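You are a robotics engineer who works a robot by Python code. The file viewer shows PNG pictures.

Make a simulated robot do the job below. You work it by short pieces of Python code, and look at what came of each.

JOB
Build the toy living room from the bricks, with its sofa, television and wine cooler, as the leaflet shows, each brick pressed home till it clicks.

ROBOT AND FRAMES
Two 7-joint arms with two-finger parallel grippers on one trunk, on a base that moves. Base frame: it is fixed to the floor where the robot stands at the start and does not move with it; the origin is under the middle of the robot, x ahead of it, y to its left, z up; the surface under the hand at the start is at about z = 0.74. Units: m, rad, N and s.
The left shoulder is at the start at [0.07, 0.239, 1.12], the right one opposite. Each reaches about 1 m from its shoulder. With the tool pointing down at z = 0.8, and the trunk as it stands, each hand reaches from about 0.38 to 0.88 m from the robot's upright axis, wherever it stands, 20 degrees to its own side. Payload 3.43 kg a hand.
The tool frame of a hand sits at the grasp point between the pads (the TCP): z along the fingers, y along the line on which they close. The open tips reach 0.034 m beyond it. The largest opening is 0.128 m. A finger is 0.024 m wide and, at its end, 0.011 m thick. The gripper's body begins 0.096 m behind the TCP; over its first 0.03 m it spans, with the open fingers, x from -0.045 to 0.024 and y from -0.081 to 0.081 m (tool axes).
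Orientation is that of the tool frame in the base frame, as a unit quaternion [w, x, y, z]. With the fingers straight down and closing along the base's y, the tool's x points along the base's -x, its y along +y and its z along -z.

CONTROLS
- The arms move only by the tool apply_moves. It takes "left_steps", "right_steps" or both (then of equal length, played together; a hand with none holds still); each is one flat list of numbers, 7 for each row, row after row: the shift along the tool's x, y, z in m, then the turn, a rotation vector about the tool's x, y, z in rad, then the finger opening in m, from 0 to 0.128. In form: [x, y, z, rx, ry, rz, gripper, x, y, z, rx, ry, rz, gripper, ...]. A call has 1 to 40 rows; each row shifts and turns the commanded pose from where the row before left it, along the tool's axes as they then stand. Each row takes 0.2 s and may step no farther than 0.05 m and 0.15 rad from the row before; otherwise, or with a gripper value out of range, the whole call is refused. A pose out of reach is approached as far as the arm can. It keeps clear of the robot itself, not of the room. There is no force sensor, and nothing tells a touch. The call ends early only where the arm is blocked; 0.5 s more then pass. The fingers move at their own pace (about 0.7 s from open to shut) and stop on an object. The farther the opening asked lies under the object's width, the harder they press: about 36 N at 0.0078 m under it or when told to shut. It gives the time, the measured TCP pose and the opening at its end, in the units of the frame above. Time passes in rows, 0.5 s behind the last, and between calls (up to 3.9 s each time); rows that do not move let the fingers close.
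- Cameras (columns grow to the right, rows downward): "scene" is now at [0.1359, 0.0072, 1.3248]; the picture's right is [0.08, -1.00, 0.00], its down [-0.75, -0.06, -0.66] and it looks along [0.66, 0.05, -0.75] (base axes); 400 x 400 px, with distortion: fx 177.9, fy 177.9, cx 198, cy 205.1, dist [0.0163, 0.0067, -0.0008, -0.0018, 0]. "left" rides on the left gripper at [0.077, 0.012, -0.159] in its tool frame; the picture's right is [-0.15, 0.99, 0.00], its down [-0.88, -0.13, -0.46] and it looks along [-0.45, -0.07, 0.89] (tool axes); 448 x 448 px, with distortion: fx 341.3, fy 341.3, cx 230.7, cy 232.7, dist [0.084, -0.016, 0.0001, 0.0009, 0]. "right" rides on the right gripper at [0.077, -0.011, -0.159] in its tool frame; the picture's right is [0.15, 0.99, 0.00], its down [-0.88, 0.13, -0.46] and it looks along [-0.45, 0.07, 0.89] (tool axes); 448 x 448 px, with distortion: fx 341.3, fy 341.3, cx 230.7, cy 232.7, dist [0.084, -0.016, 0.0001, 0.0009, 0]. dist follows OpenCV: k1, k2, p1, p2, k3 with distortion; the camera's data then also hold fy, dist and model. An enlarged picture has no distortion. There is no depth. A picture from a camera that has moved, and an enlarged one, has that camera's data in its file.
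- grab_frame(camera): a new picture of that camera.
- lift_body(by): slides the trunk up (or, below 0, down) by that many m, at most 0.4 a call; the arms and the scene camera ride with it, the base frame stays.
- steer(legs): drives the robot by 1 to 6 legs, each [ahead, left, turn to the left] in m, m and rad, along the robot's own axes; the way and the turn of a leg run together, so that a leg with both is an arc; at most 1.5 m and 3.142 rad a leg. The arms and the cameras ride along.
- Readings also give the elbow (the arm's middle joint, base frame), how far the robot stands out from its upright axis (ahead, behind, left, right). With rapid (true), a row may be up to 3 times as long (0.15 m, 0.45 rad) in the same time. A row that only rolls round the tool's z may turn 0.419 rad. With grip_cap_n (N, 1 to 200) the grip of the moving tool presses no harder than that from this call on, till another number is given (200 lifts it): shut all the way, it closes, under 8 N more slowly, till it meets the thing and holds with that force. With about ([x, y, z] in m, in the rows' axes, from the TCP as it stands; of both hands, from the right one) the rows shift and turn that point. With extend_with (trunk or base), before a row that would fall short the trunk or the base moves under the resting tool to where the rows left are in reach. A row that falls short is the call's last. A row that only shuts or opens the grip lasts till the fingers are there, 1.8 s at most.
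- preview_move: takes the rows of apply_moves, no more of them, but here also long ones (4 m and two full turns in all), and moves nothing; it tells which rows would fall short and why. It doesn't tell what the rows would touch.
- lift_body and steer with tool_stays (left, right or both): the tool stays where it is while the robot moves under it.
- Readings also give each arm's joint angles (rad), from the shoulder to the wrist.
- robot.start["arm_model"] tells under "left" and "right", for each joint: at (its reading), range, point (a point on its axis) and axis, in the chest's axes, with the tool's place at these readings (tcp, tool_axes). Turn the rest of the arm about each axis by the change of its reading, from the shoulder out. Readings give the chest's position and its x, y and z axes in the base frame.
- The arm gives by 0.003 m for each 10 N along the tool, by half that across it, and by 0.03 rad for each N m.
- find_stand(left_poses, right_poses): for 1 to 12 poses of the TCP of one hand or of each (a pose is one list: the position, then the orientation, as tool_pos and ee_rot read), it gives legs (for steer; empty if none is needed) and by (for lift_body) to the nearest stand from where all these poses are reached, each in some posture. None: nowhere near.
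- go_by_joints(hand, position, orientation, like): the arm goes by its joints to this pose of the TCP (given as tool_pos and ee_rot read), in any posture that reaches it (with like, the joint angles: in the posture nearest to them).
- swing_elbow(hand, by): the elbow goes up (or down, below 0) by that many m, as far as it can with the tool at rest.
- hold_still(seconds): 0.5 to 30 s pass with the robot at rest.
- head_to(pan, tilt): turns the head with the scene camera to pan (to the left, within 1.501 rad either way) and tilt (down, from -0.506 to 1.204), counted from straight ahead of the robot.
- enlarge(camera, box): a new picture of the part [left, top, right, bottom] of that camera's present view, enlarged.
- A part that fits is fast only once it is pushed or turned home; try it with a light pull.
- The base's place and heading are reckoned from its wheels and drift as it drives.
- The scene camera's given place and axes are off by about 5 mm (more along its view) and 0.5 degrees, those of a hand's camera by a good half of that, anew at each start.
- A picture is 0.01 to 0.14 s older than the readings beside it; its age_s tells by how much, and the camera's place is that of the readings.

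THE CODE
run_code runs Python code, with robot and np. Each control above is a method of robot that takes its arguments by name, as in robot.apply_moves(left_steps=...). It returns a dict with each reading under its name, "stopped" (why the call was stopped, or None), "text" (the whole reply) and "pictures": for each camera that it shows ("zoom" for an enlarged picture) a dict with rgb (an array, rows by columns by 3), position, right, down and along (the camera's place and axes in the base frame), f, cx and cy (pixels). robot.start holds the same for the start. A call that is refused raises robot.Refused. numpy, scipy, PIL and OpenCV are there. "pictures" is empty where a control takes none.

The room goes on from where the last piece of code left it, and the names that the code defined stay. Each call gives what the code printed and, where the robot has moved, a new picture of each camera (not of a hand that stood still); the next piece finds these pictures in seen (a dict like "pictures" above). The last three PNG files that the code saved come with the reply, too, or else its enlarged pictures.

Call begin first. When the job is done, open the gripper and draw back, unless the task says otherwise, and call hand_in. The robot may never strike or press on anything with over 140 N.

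Request:
begin()

```text
The code runs in /workdir/runs/start0.
t: 0.0
left_tool_pos: [0.5873, 0.3588, 0.9912]
left_ee_rot: [-0.001, 0.0, 1.0, 0.0]
left_gripper_width: 0.1282
left_joint angles: [1.395, 0.913, -1.0, 1.78, 1.548, -2.011, 0.831]
left_elbow: [0.3528, 0.5619, 1.0869]
right_tool_pos: [0.4987, -0.1536, 1.0816]
right_ee_rot: [-0.001, 0.0, 1.0, 0.001]
right_gripper_width: 0.1279
right_joint angles: [1.682, 0.597, -1.127, 1.997, -1.26, 1.984, -1.656]
right_elbow: [0.4388, -0.455, 1.175]
trunk travel left (down, up): [-0.6, 0.34]
robot x, y, heading: [0.0022, 0.0031, 0.001]
stands out: [0.645, 0.299, 0.648, 0.535]
chest position: [0.0045, 0.0006, 1.1189]
chest axes: [[1.0, 0.0, -0.0041], [0.0, 1.0, -0.0007], [0.0041, 0.0007, 1.0]]
head pan, tilt: [0.079, 0.848]
at 0 s; pictures: scene, right, left
```

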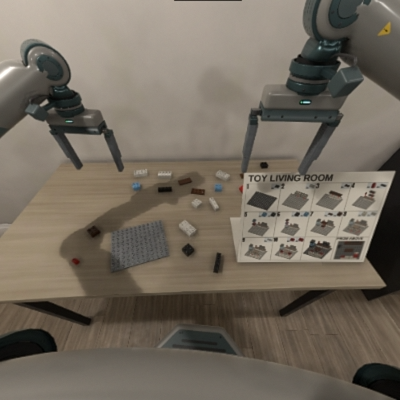

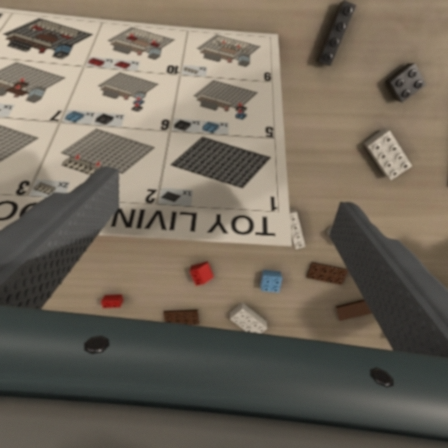

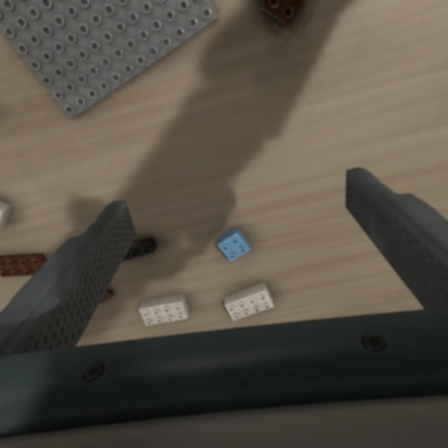

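```python
import numpy as np, cv2, os
from PIL import Image
print(os.getcwd())
print(robot.start.keys())
for k,v in robot.start['pictures'].items():
    print(k,{a:b for a,b in v.items() if a!='rgb'})
r=robot.enlarge(camera='scene',box=[235,165,400,275])
print(r['text'])
z=r['pictures']['zoom'];print(z['rgb'].shape,{a:b for a,b in z.items() if a!='rgb'})
print(robot.start['arm_model'])
```

```text
/workdir/runs/start0
dict_keys(['stopped', 'text', 't', 'left_tool_pos', 'left_ee_rot', 'left_gripper_width', 'left_joint angles', 'left_elbow', 'right_tool_pos', 'right_ee_rot', 'right_gripper_width', 'right_joint angles', 'right_elbow', 'trunk travel left (down, up)', 'robot x, y, heading', 'stands out', 'chest position', 'chest axes', 'head pan, tilt', 'pictures', 'arm_model'])
scene {'position': array([0.1359, 0.0072, 1.3248]), 'right': array([ 7.880e-02, -9.969e-01,  3.000e-04]), 'down': array([-0.75  , -0.0595, -0.6588]), 'along': array([ 0.6568,  0.0516, -0.7523]), 'f': 177.9, 'cx': 198.0, 'cy': 205.1, 'fy': 177.9, 'dist': array([ 0.0163,  0.0067, -0.0008, -0.0018,  0.    ]), 'model': 'radial', 'age_s': 0.104}
right {'position': array([ 0.4213, -0.1655,  1.241 ]), 'right': array([-1.490e-01,  9.889e-01, -6.000e-04]), 'down': array([0.8807, 0.1329, 0.4546]), 'along': array([ 0.4496,  0.0672, -0.8906]), 'f': 341.3, 'cx': 230.7, 'cy': 232.7, 'fy': 341.3, 'dist': array([ 0.084 , -0.016 ,  0.0001,  0.0009,  0.    ]), 'model': 'radial', 'age_s': 0.118}
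left {'position': array([0.5098, 0.3717, 1.1513]), 'right': array([ 1.466e-01,  9.892e-01, -7.000e-04]), 'down': array([ 0.8804, -0.1302,  0.4559]), 'along': array([ 0.4509, -0.0675, -0.89  ]), 'f': 341.3, 'cx': 230.7, 'cy': 232.7, 'fy': 341.3, 'dist': array([ 0.084 , -0.016 ,  0.0001,  0.0009,  0.    ]), 'model': 'radial', 'age_s': 0.116}
2.50 times; it has an f, cx and cy of its own
(400, 400, 3) {'position': array([0.1359, 0.0072, 1.3248]), 'right': array([ 7.880e-02, -9.969e-01,  3.000e-04]), 'down': array([-0.75  , -0.0595, -0.6588]), 'along': array([ 0.6568,  0.0516, -0.7523]), 'f': 444.1, 'cx': -92.5, 'cy': 162.8, 'age_s': 0.104}
{'left': {'at': [1.39469, 0.91246, -1.00042, 1.77971, 1.54723, -2.01114, 0.8306], 'range': [[-1.15192, 2.96706], [-0.40143, 2.56563], [-2.56563, 2.56563], [0.03491, 2.51327], [-2.86234, 2.86234], [-2.00713, 2.00713], [-3.00197, 3.00197]], 'point': [[0.0654, 0.1625, 0.0007], [0.0654, 0.2387, 0.0008], [0.1428, 0.3404, -0.0126], [0.348, 0.5608, -0.0302], [0.4377, 0.5106, 0.0156], [0.5767, 0.3577, 0.1141], [0.5771, 0.3577, 0.0591]], 'axis': [[0.0, -1.0, -0.0007], [0.1712, -0.0007, 0.9852], [-0.6027, -0.7911, 0.1042], [0.2767, -0.3297, -0.9026], [-0.6071, 0.6681, -0.4302], [-0.7381, -0.6746, -0.006], [-0.0073, -0.0008, 1.0]], 'slides': [False, False, False, False, False, False, False], 'tcp': [0.5784, 0.3579, -0.1219], 'tool_axes': [[-1.0, -0.0002, -0.0073], [-0.0002, 1.0, 0.0008], [0.0073, 0.0008, -1.0]]}, 'right': {'at': [1.68162, 0.59673, -1.12661, 1.99666, -1.25995, 1.98461, -1.65544], 'range': [[-1.15192, 2.96706], [-0.40143, 2.56563], [-2.56563, 2.56563], [0.03491, 2.51327], [-2.86234, 2.86234], [-2.00713, 2.00713], [-3.00197, 3.00197]], 'point': [[0.0654, -0.164, 0.0005], [0.0654, -0.2402, 0.0005], [0.171, -0.3124, 0.0126], [0.4322, -0.4566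, 0.0568], [0.4708, -0.365, 0.1096], [0.4879, -0.1562, 0.2019], [0.4883, -0.1562, 0.1469]], 'axis': [[0.0, -1.0, -0.0007], [0.1147, 0.0007, -0.9934], [0.8217, -0.562, 0.0945], [-0.3435, -0.356, 0.8691], [0.0747, 0.9121, 0.4032], [-0.9964, 0.0847, -0.0072], [0.0072, 0.0005, -1.0]], 'slides': [False, False, False, False, False, False, False], 'tcp': [0.4896, -0.1561, -0.0341], 'tool_axes': [[-1.0, 0.0002, -0.0072], [0.0002, 1.0, 0.0005], [0.0072, 0.0005, -1.0]]}}
at 0 s; pictures: 002_zoom.png
```

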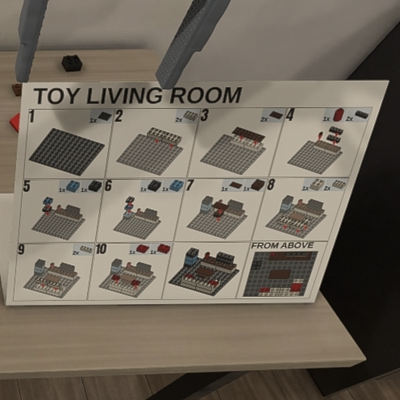

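```python
def save(img,name,scale=1):
    im=Image.fromarray(np.asarray(img).astype(np.uint8))
    if scale!=1: im=im.resize((int(im.width*scale),int(im.height*scale)),Image.LANCZOS)
    im.save(name); return name
def zoom(cam,box):
    r=robot.enlarge(camera=cam,box=[float(b) for b in box]); return r['pictures']['zoom']
ims=[]
for (x,y) in [(236,178),(286,178),(334,178),(232,208),(282,208),(326,208)]:
    ims.append(zoom('scene',[x,y,x+66,y+66])['rgb'])
save(np.vstack([np.hstack(ims[:3]),np.hstack(ims[3:])]),'a.png',1.4)
```

```text
at 0 s; pictures: a.png
```

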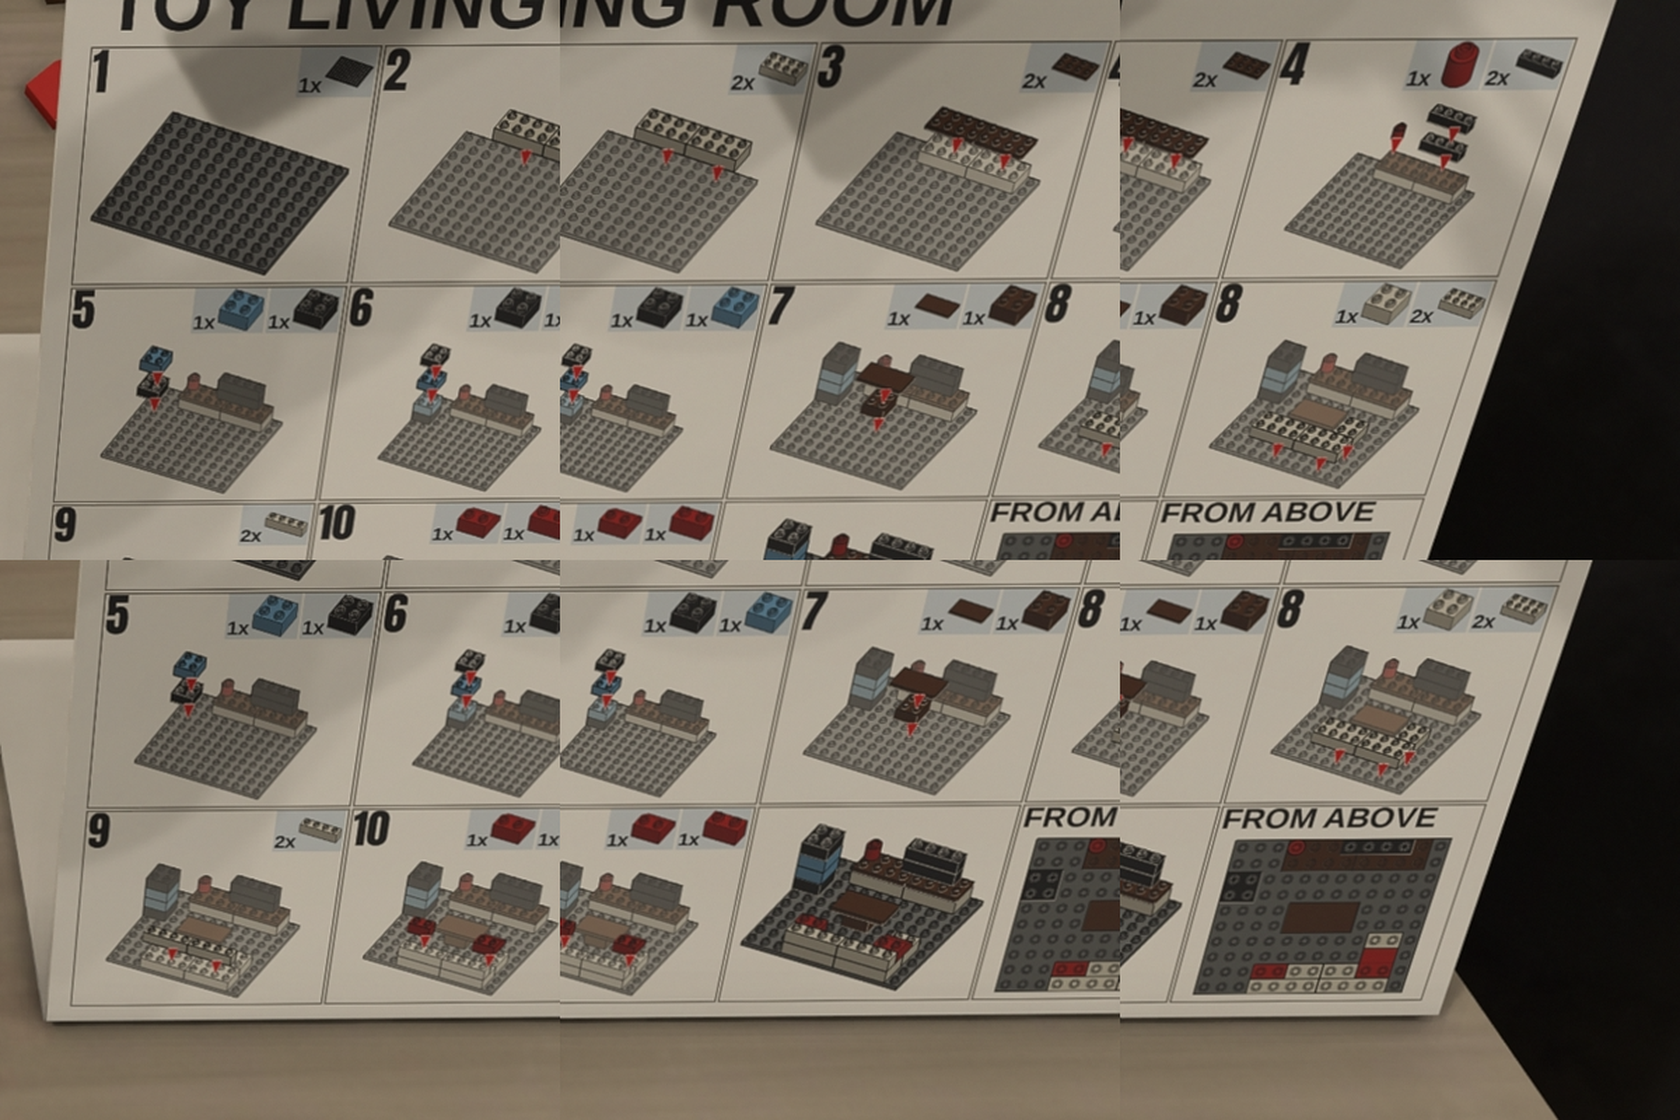

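```python
a=zoom('scene',[60,150,170,260]);b=zoom('scene',[150,150,260,260]);c=zoom('scene',[60,200,160,300]);d=zoom('scene',[150,200,250,300])
save(np.vstack([np.hstack([a['rgb'],b['rgb']]),np.hstack([c['rgb'],d['rgb']])]),'a.png',1.6)
a=zoom('right',[0,0,300,300]);b=zoom('right',[80,180,380,448])
save(a['rgb'][::-1,::-1],'b.png',2)
save(b['rgb'],'c.png',2)
```

```text
at 0 s; pictures: a.png, b.png, c.png
```

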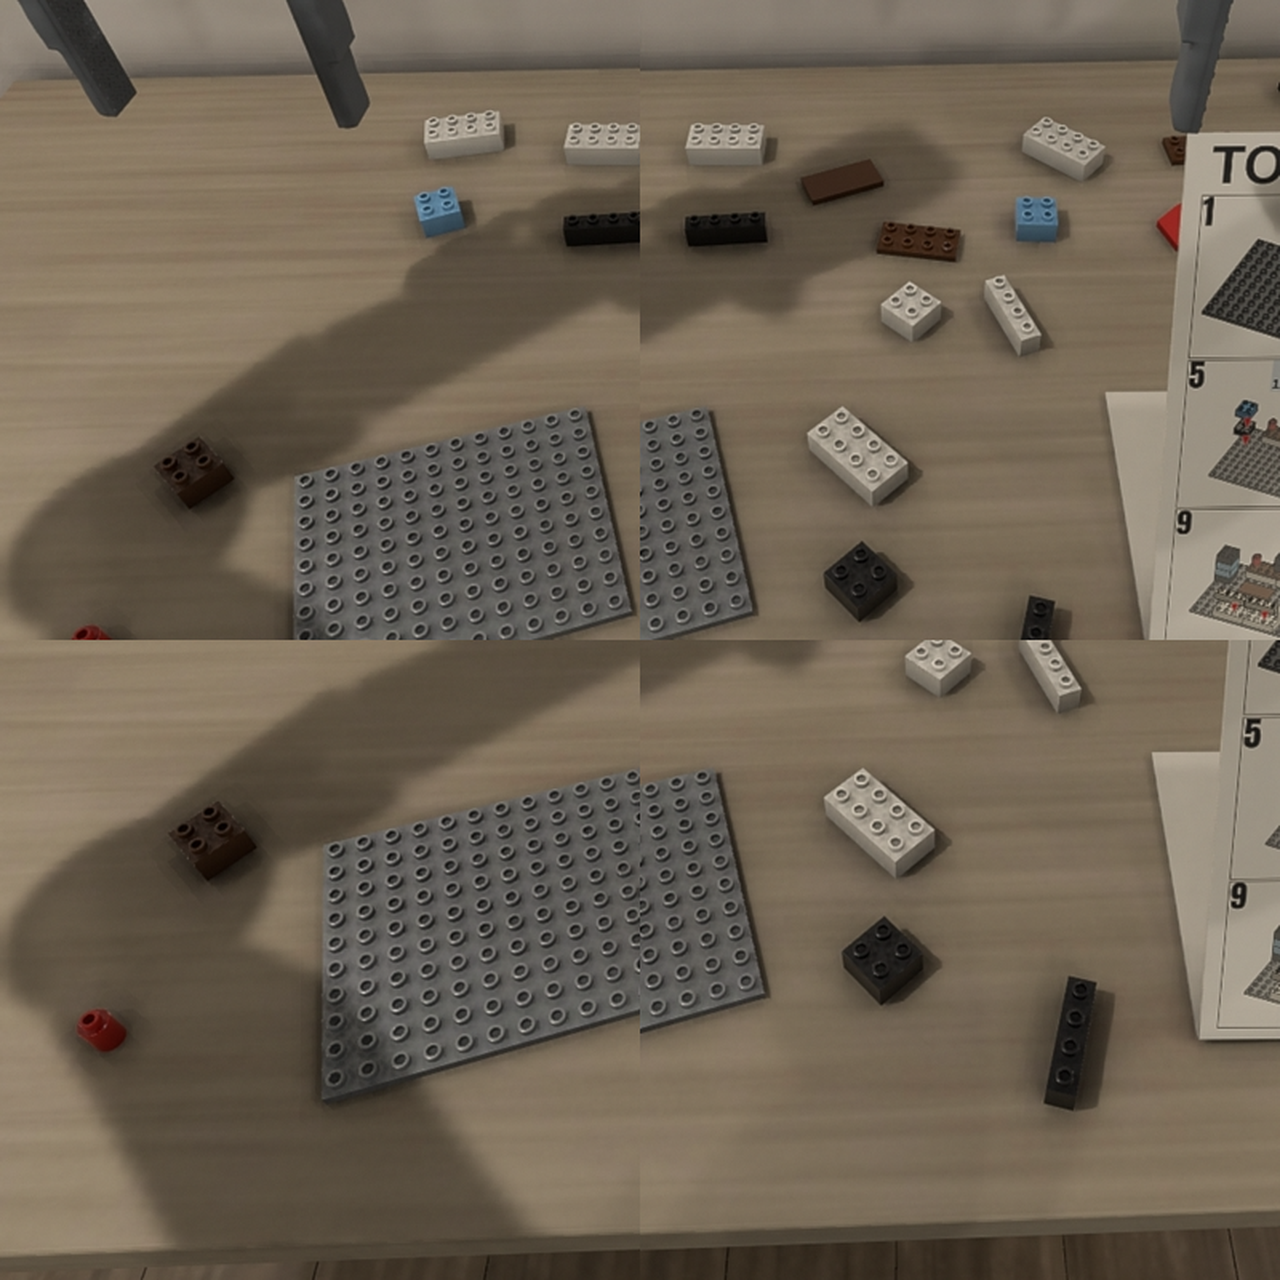

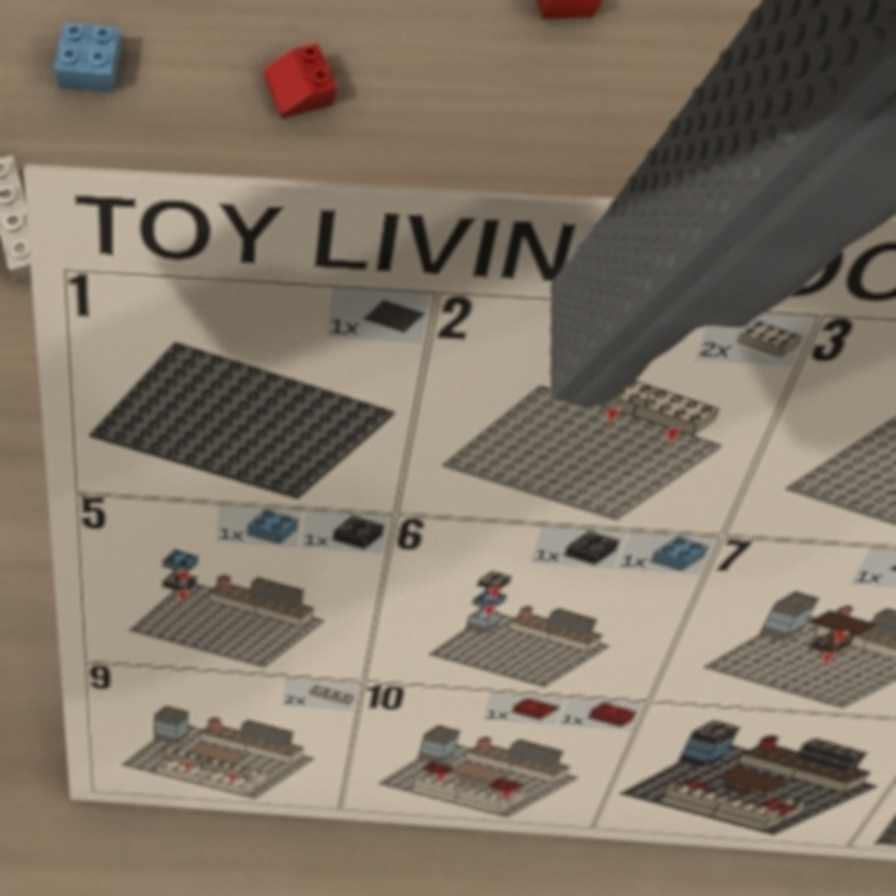

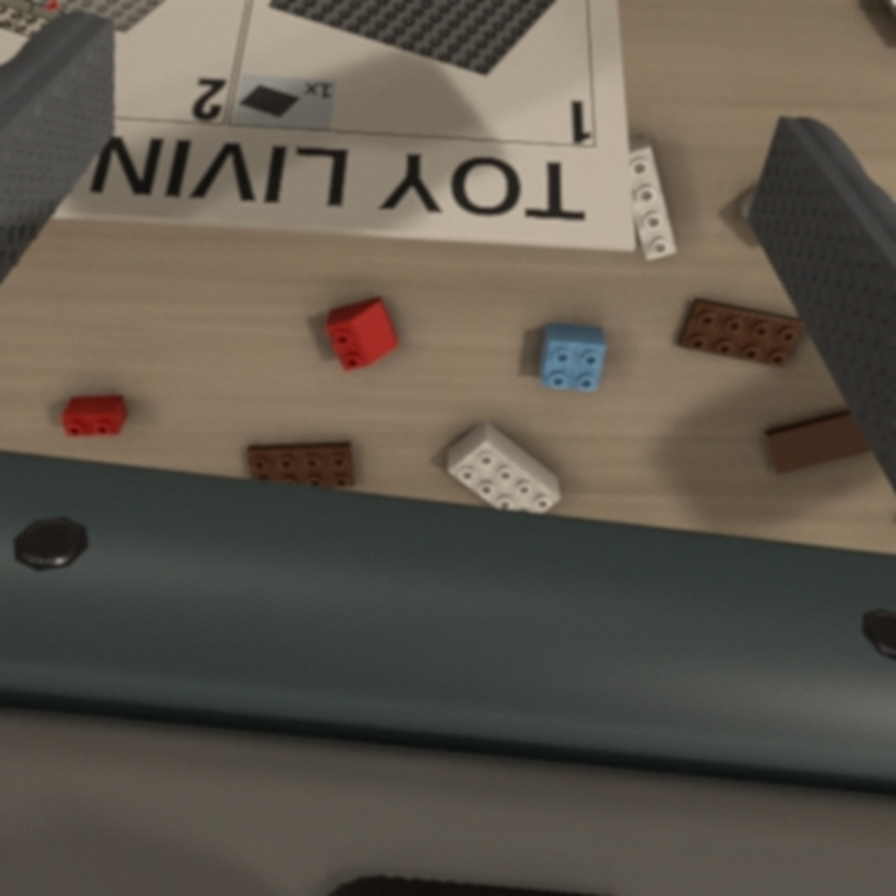

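```python
from scipy.spatial.transform import Rotation as Rot
import time
def ray(p,u,v):
    u=np.atleast_1d(np.asarray(u,float));v=np.atleast_1d(np.asarray(v,float))
    fy=p.get('fy',p['f'])
    if p.get('dist') is not None:
        K=np.array([[p['f'],0,p['cx']],[0,fy,p['cy']],[0,0,1]])
        n=cv2.undistortPoints(np.stack([u,v],1)[:,None,:],K,np.array(p['dist']))[:,0,:]
    else: n=np.stack([(u-p['cx'])/p['f'],(v-p['cy'])/fy],1)
    d=n[:,:1]*np.array(p['right'])+n[:,1:]*np.array(p['down'])+np.array(p['along'])
    return d/np.linalg.norm(d,axis=1,keepdims=True)
def bp(p,u,v,z=0.74):
    d=ray(p,u,v);o=np.array(p['position'])
    P=o+d*((z-o[2])/d[:,2])[:,None]
    return P[0] if len(P)==1 else P
def proj(p,P):
    P=np.atleast_2d(P)-np.array(p['position'])
    c=np.stack([P@np.array(p['right']),P@np.array(p['down']),P@np.array(p['along'])],1)
    K=np.array([[p['f'],0,p['cx']],[0,p.get('fy',p['f']),p['cy']],[0,0,1]])
    d=np.array(p['dist']) if p.get('dist') is not None else np.zeros(5)
    return cv2.projectPoints(c,np.zeros(3),np.zeros(3),K,d)[0][:,0,:]
def tri(obs):
    A=np.zeros((3,3));b=np.zeros(3)
    for p,u,v in obs:
        d=ray(p,u,v)[0];M=np.eye(3)-np.outer(d,d);A+=M;b+=M@np.array(p['position'])
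    X=np.linalg.solve(A,b)
    return X,[np.round(proj(p,X)[0]-[u,v],1) for p,u,v in obs]
S=robot.start['pictures']
np.set_printoptions(precision=4,suppress=True,linewidth=150)
c=zoom('scene',[100,205,180,285]);save(c['rgb'],'a.png',2.5)
print({a:b for a,b in c.items() if a!='rgb'})
for n,(u,v) in dict(pl1=(111,231),pl2=(162,220),pl3=(169,255),pl4=(110,272),red=(76,261),brown=(93,231),tl=(0,302),tr=(386,288),fl=(62,162),fr=(300,158),lfl=(237,262),lfr=(364,263),lbl=(230,218),blk=(264,165)).items():
    print(n,bp(S['scene'],u,v))
print(tri([(S['scene'],244,174),(S['right'],290,244)]))
print(tri([(S['scene'],237,262),(S['right'],277,34)]))
print(tri([(S['scene'],218,186),(S['right'],271,283)]))
print(tri([(S['scene'],135,185),(S['left'],233,246)]))
```

```text
{'position': array([0.1359, 0.0072, 1.3248]), 'right': array([ 0.0788, -0.9969,  0.0003]), 'down': array([-0.75  , -0.0595, -0.6588]), 'along': array([ 0.6568,  0.0516, -0.7523]), 'f': 892.7, 'cx': 488.5, 'cy': 0.3, 'age_s': 0.104}
pl1 [0.4875 0.3707 0.74  ]
pl2 [0.5546 0.1868 0.74  ]
pl3 [0.4068 0.1301 0.74  ]
pl4 [0.334  0.3105 0.74  ]
red [0.3623 0.4392 0.74  ]
brown [0.4824 0.4388 0.74  ]
tl [0.2311 0.5849 0.74  ]
tr [ 0.3567 -0.5508  0.74  ]
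fl [0.8978 0.8072 0.74  ]
fr [ 1.044  -0.4996  0.74  ]
lfl [ 0.3998 -0.1057  0.74  ]
lfr [ 0.4326 -0.5291  0.74  ]
lbl [ 0.5866 -0.0894  0.74  ]
blk [ 0.9631 -0.2874  0.74  ]
(array([ 0.5502, -0.0953,  0.9957]), [array([0.6, 0.7]), array([2. , 2.5])])
(array([ 0.3939, -0.1086,  0.7471]), [array([1.3, 0.9]), array([3., 3.])])
(array([ 0.7592, -0.0412,  0.751 ]), [array([0.6, 0.7]), array([1.6, 2.1])])
(array([0.7225, 0.3433, 0.768 ]), [array([ 0.1, -0.2]), array([ 0.3, -0.7])])
at 0 s; pictures: a.png
```

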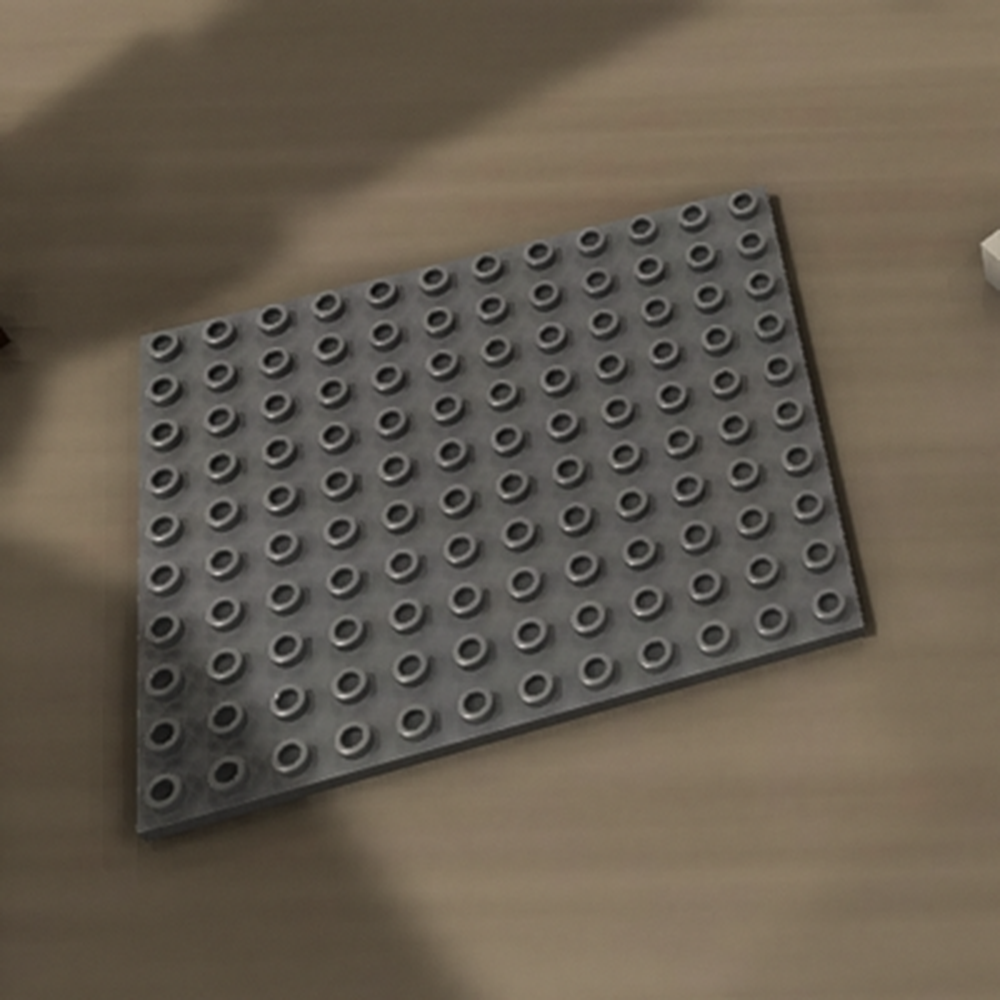

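```python
a=zoom('scene',[330,232,366,268]);b=zoom('scene',[300,230,336,266])
save(a['rgb'],'a.png',2.5);save(b['rgb'],'b.png',2.5)
print(a['f'],b['f'])
c=zoom('right',[110,10,185,85]);save(c['rgb'][::-1,::-1],'c.png',2)
```

```text
1991.2 1986.8
at 0 s; pictures: a.png, b.png, c.png
```

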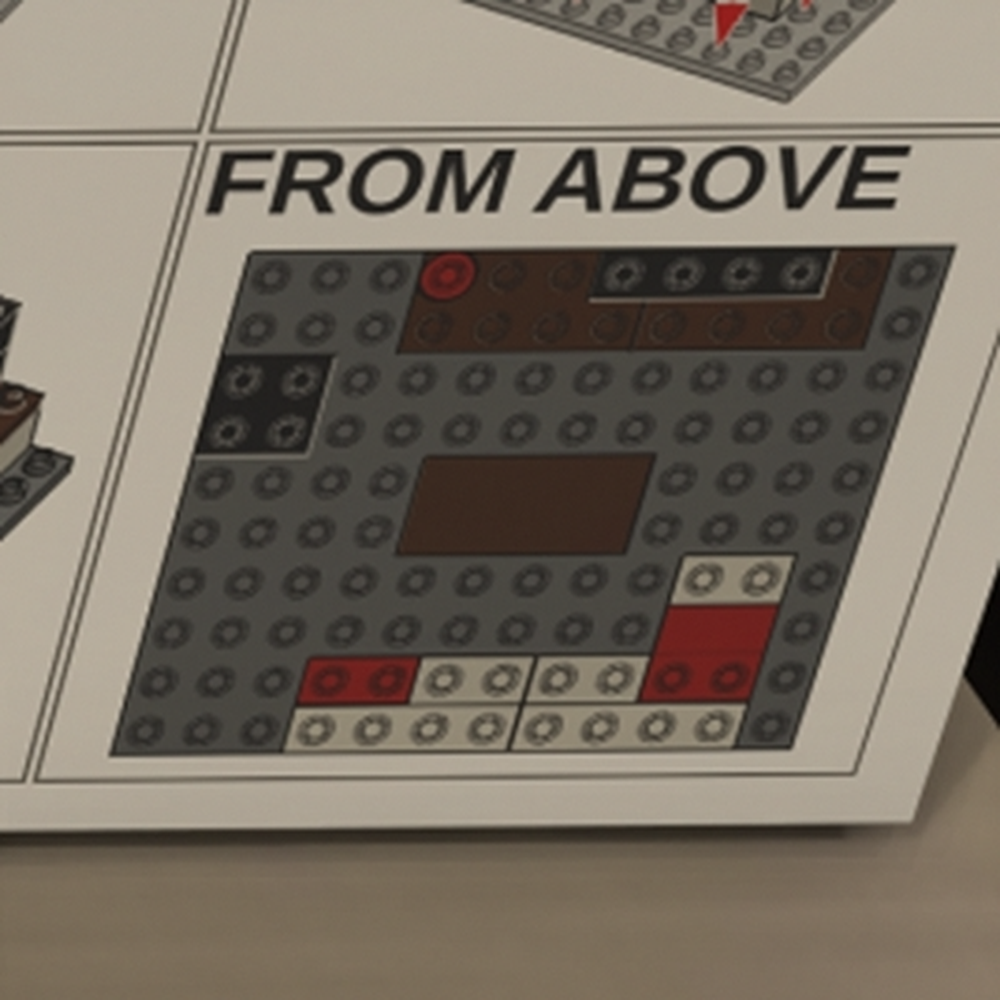

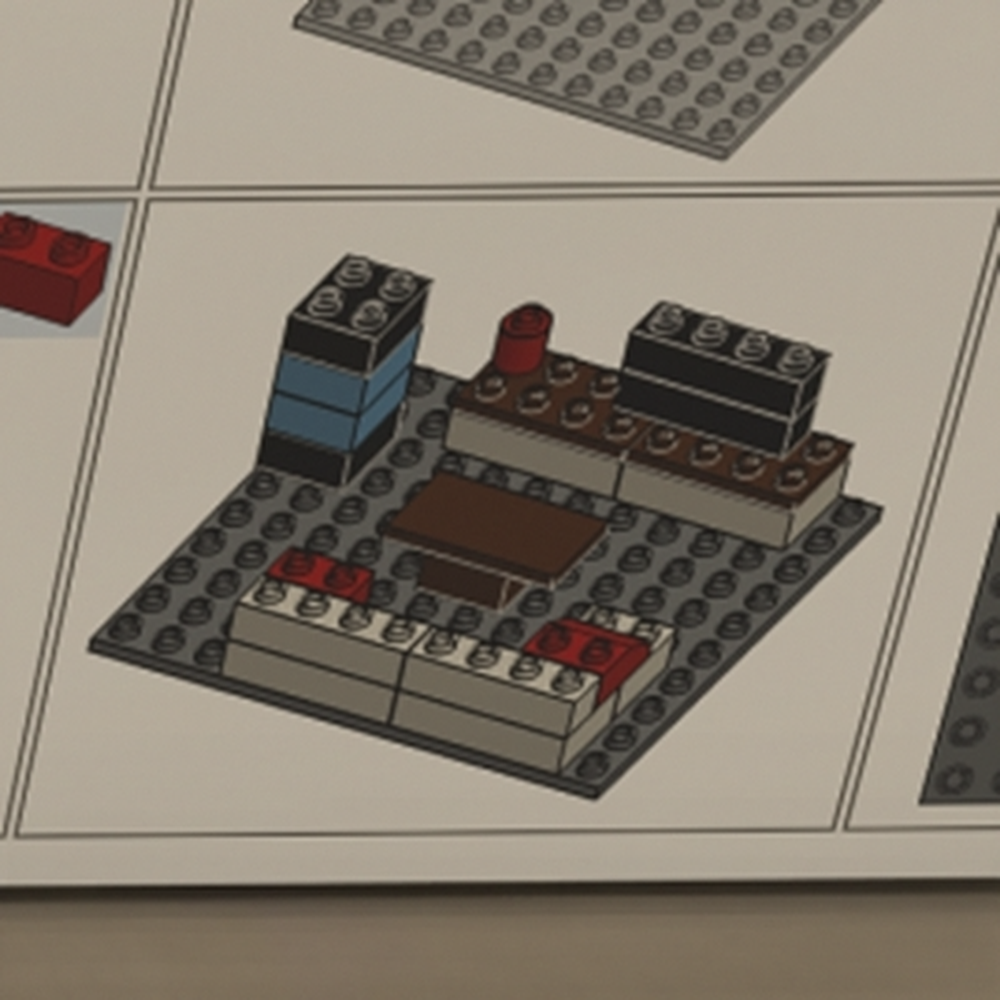

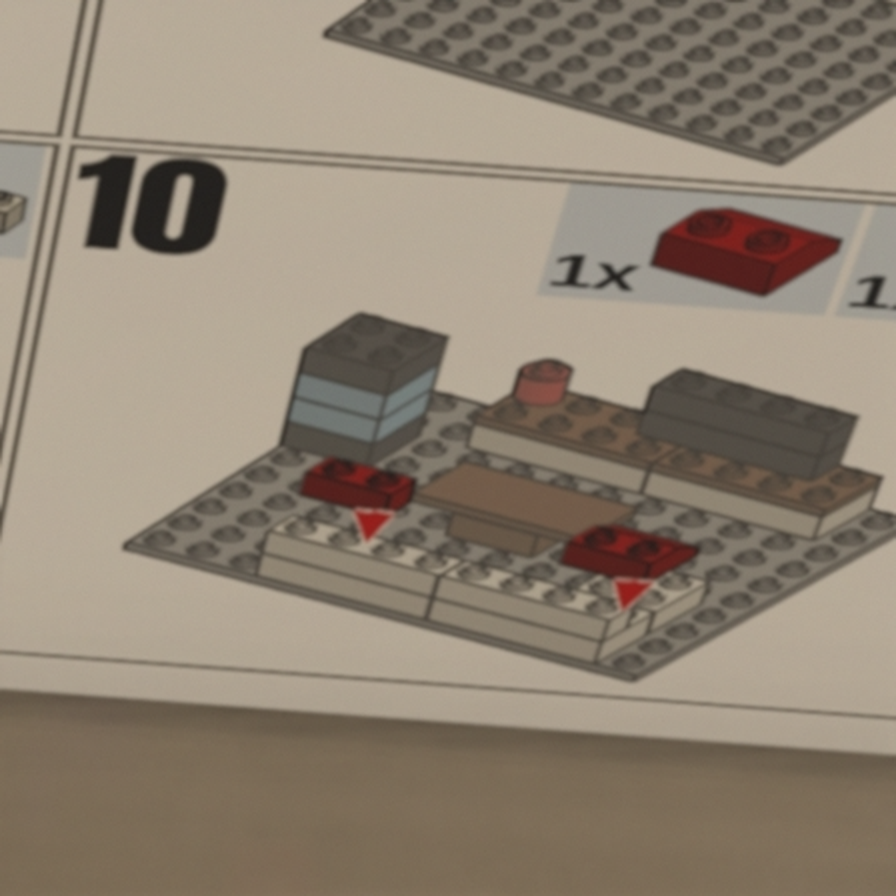

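```python
def panel(cx,cy,h=18): return zoom('scene',[cx-h,cy-h,cx+h,cy+h])['rgb']
P=[panel(*c) for c in [(296,197),(329,197),(364,197),(258,224),(291,224),(324,224),(357,224),(256,250),(287,250)]]
save(np.vstack([np.hstack(P[0:2]),np.hstack(P[2:4])]),'a.png',1.6)
save(np.vstack([np.hstack(P[4:6]),np.hstack(P[6:8])]),'b.png',1.6)
save(P[8],'c.png',2)
```

```text
at 0 s; pictures: a.png, b.png, c.png
```

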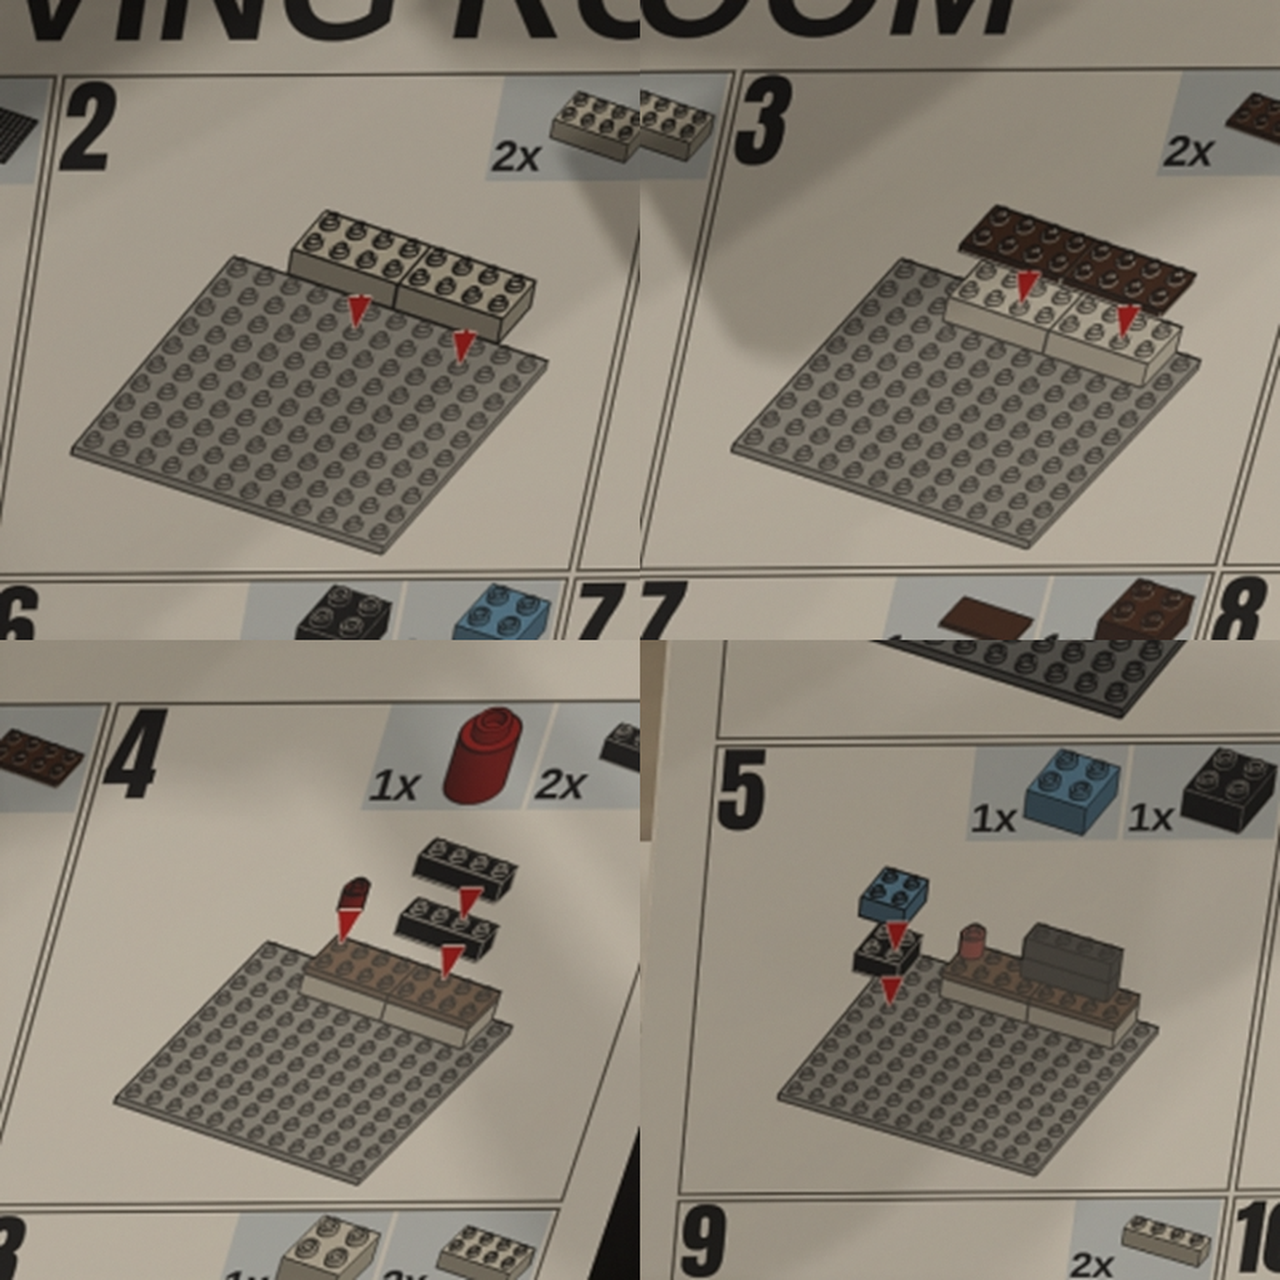

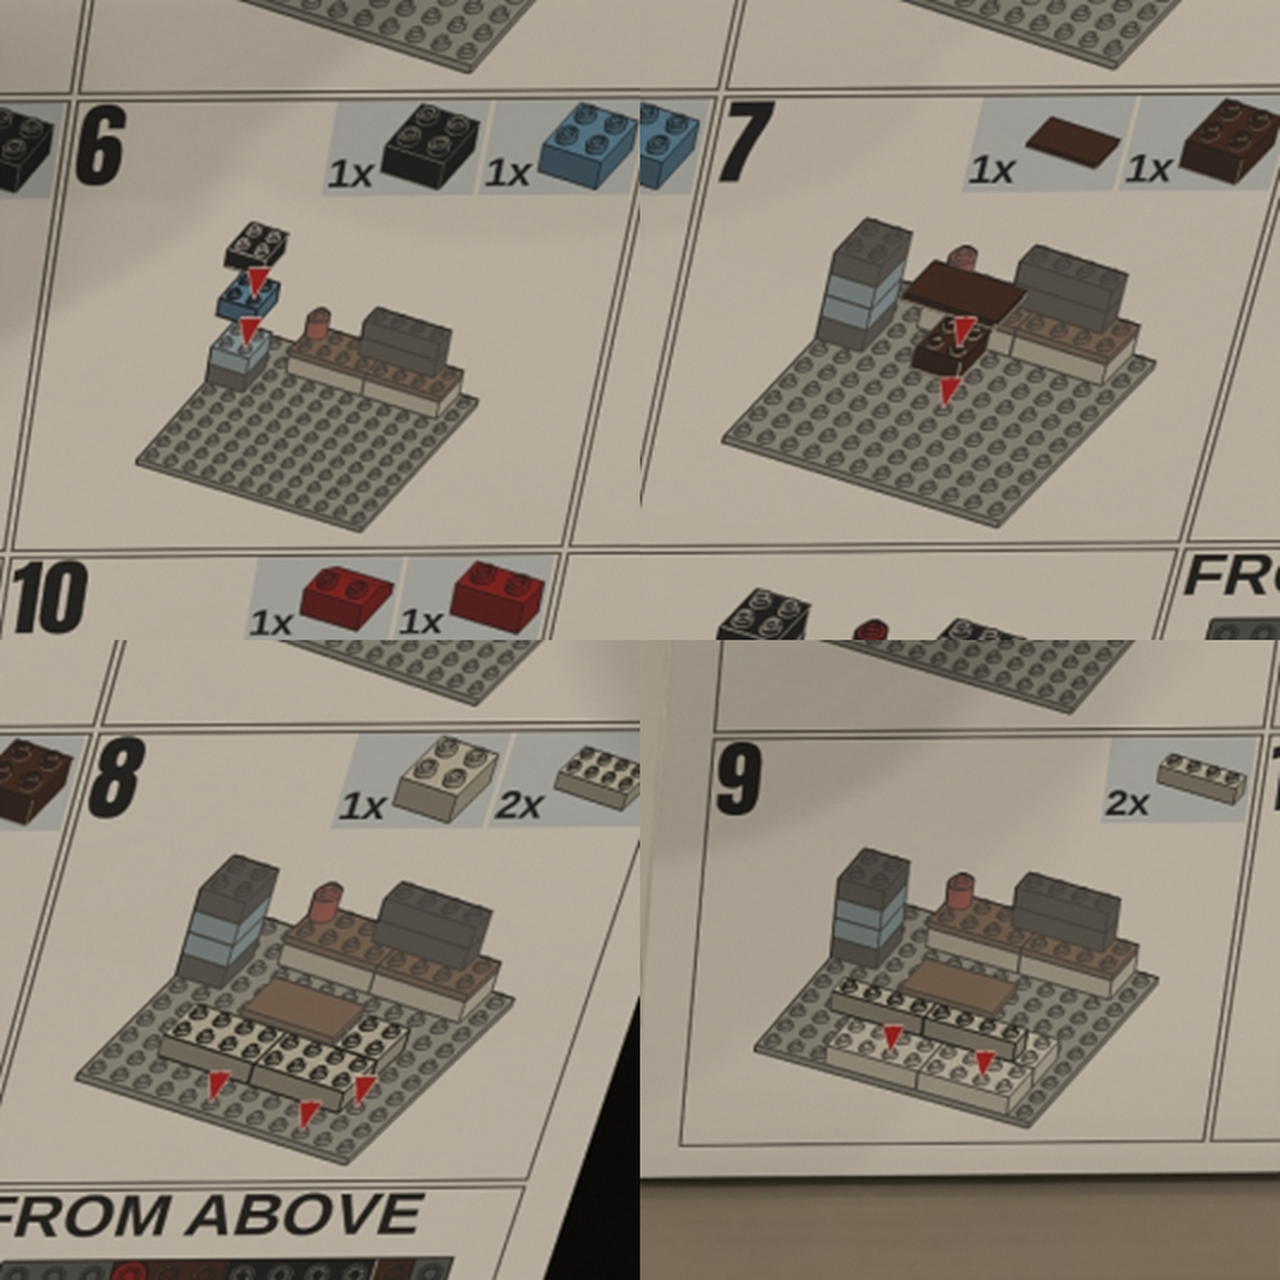

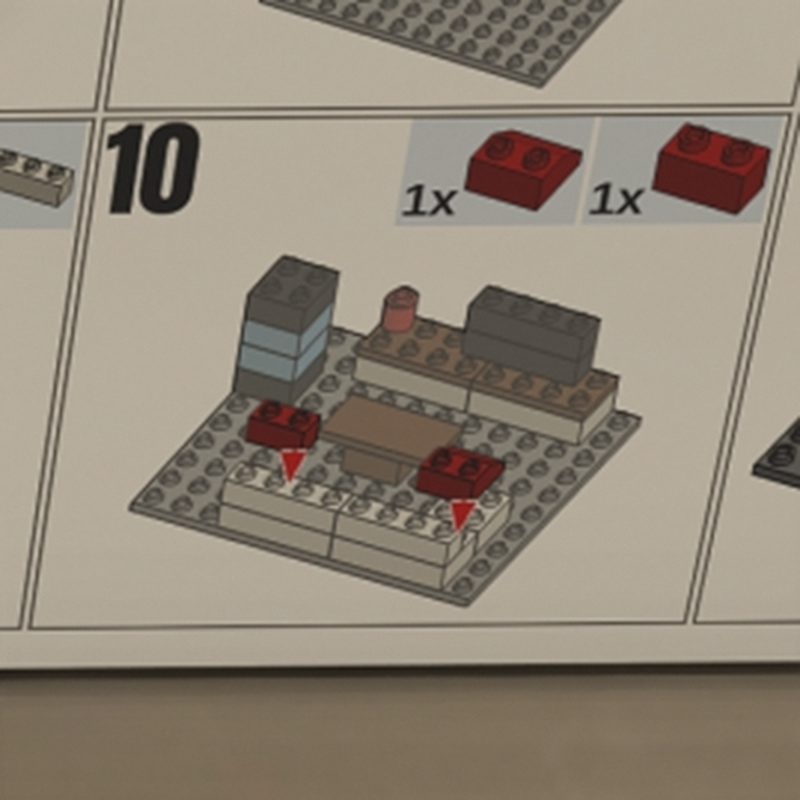

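```python
ST=dict(robot.start)
def upd(r):
    for k,v in r.items():
        if k not in('pictures','text'): ST[k]=v
    if r.get('stopped'): print('STOPPED:',r['stopped'])
    return r
def q2R(q): return Rot.from_quat([q[1],q[2],q[3],q[0]]).as_matrix()
def R2q(R):
    q=Rot.from_matrix(R).as_quat();return [float(q[3]),float(q[0]),float(q[1]),float(q[2])]
def pose(h): return np.array(ST[h+'_tool_pos'],float),q2R(ST[h+'_ee_rot'])
def Rz(a): return Rot.from_euler('z',a).as_matrix()
R0=np.diag([-1.,1,-1])
def Rdown(deg): return Rz(np.radians(deg))@R0
def yaw_of(R): return np.degrees(np.arctan2(-R[0,1],R[1,1]))
GR={'left':0.128,'right':0.128}
def rows_to(p0,Ra,p1,Rb,g,step=0.03,rstep=0.12,nmin=1):
    rv=Rot.from_matrix(Ra.T@Rb).as_rotvec()
    n=max(nmin,int(np.ceil(np.linalg.norm(p1-p0)/step)),int(np.ceil(np.linalg.norm(rv)/rstep)))
    rows=[];R=Ra.copy()
    for k in range(n):
        d=R.T@((p1-p0)/n);rows.append(list(d)+list(rv/n)+[g]);R=R@Rot.from_rotvec(rv/n).as_matrix()
    return rows
def play(h,rows,**kw):
    r=None
    for k in range(0,len(rows),40):
        r=upd(robot.apply_moves(**{h+'_steps':[float(x) for row in rows[k:k+40] for x in row]},**kw))
        if r.get('stopped'): break
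    return r
def move(h,p=None,R=None,g=None,step=0.03,rstep=0.12,**kw):
    p0,Ra=pose(h)
    if g is not None: GR[h]=g
    p=p0 if p is None else np.array(p,float); R=Ra if R is None else R
    return play(h,rows_to(p0,Ra,p,R,GR[h],step,rstep),**kw)
def prev(h,wps):
    p0,Ra=pose(h);rows=[]
    for p,R in wps:
        rows+=rows_to(p0,Ra,np.array(p,float),R,GR[h],1,1.0);p0,Ra=np.array(p,float),R
    r=robot.preview_move(**{h+'_steps':[float(x) for row in rows for x in row]});return r['text']
def show(h):
    p,R=pose(h);print(h,'pos',p,'yaw %.2f'%yaw_of(R),'tilt',np.degrees(R[:2,2]).round(2),'w',ST[h+'_gripper_width'],'q',ST[h+'_joint angles'],'elb',ST[h+'_elbow'])
ims=[]
for pan,tilt in [(0,1.2),(-0.9,1.1),(0.9,1.1),(-0.8,0.5)]:
    r=upd(robot.head_to(pan=pan,tilt=tilt));ims.append(robot.grab_frame(camera='scene')['pictures']['scene']['rgb'])
print(r['text'])
save(np.vstack([np.hstack(ims[:2]),np.hstack(ims[2:])]),'a.png',1.5)
upd(robot.head_to(pan=0.2,tilt=0.9));
```

```text
t: 7.2
left_tool_pos: [0.5875, 0.3585, 0.991]
left_ee_rot: [-0.001, 0.0, 1.0, -0.001]
left_gripper_width: 0.1282
left_joint angles: [1.395, 0.911, -1.0, 1.778, 1.548, -2.011, 0.831]
left_elbow: [0.3549, 0.5627, 1.0889]
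right_tool_pos: [0.499, -0.1541, 1.0818]
right_ee_rot: [-0.001, 0.0, 1.0, 0.0]
right_gripper_width: 0.1279
right_joint angles: [1.682, 0.597, -1.127, 1.995, -1.26, 1.986, -1.656]
right_elbow: [0.4388, -0.455, 1.175]
trunk travel left (down, up): [-0.6, 0.34]
robot x, y, heading: [0.0022, 0.0031, 0.001]
stands out: [0.645, 0.299, 0.648, 0.535]
chest position: [0.0045, 0.0005, 1.1189]
chest axes: [[1.0, 0.0, -0.0041], [0.0, 1.0, -0.0007], [0.0041, 0.0007, 1.0]]
head pan, tilt: [-0.799, 0.499]
at 9 s; pictures: scene, a.png
```

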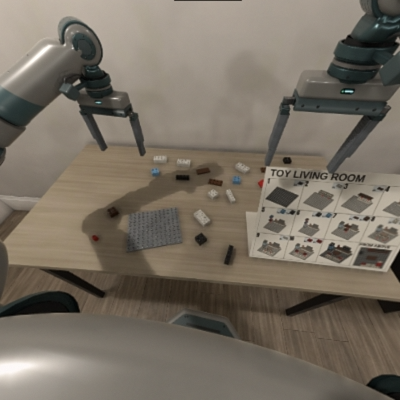

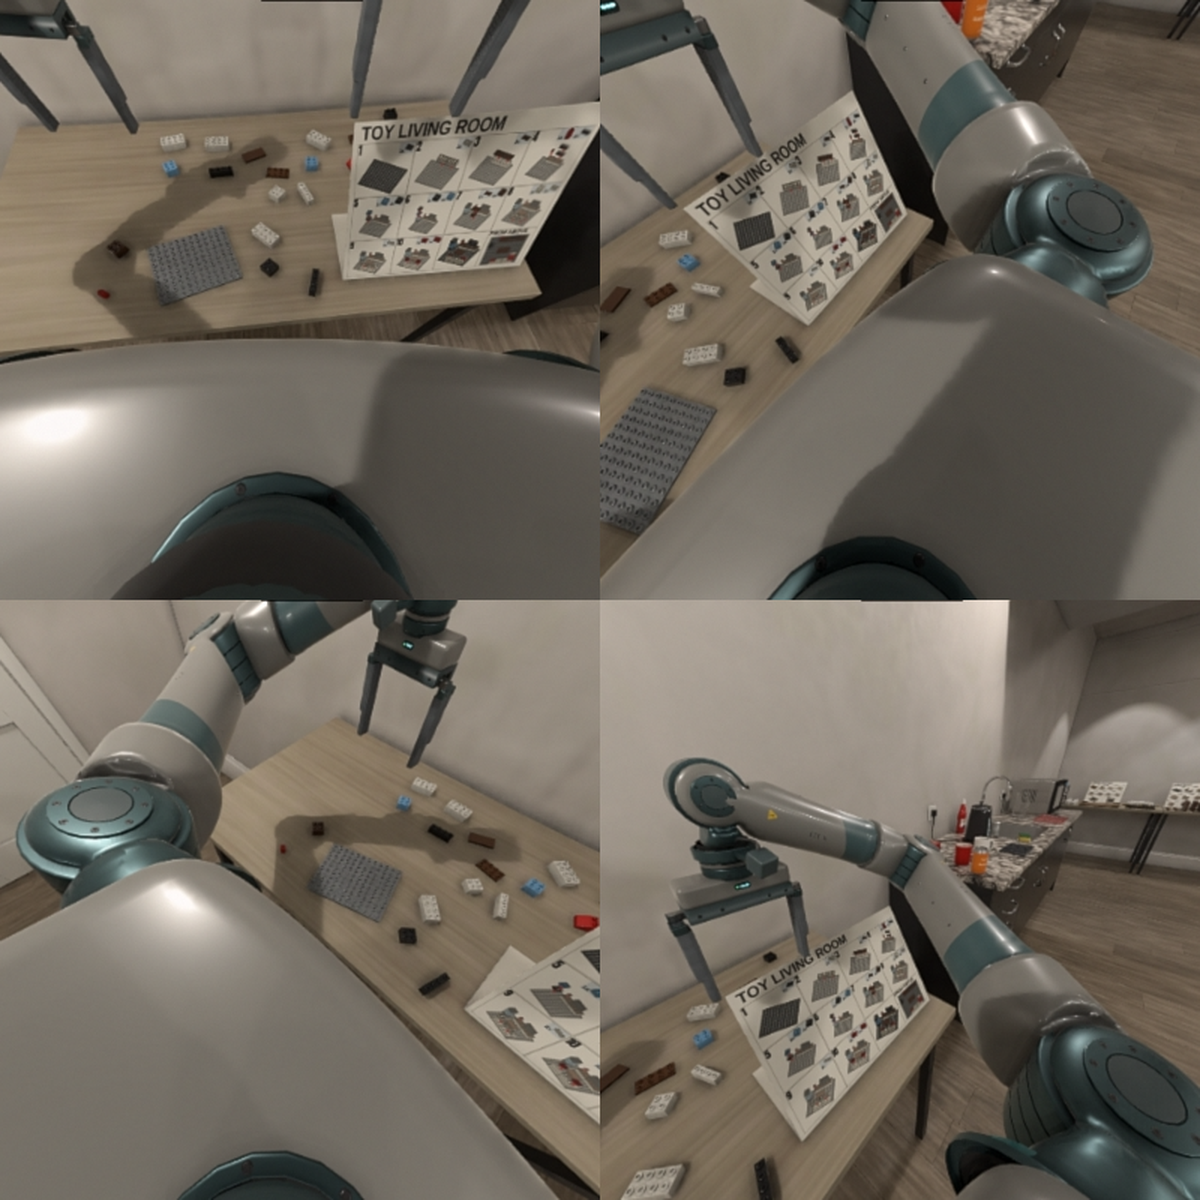

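```python
print(prev('right',[([0.72,-0.2,1.08],R0)]))
r=move('right',[0.72,-0.2,1.08],R0);show('right')
pR=robot.grab_frame(camera='right')['pictures']['right']
save(pR['rgb'][::-1,::-1],'a.png',2)
```

```text
every row is in reach
right pos [ 0.7155 -0.2024  1.0783] yaw -0.00 tilt [-0.11  0.  ] w 0.1279 q [1.841, 0.466, -1.515, 1.197, -1.408, 1.82, -2.382] elb [0.4511, -0.401, 1.2248]
at 12 s; pictures: scene, right, a.png
```

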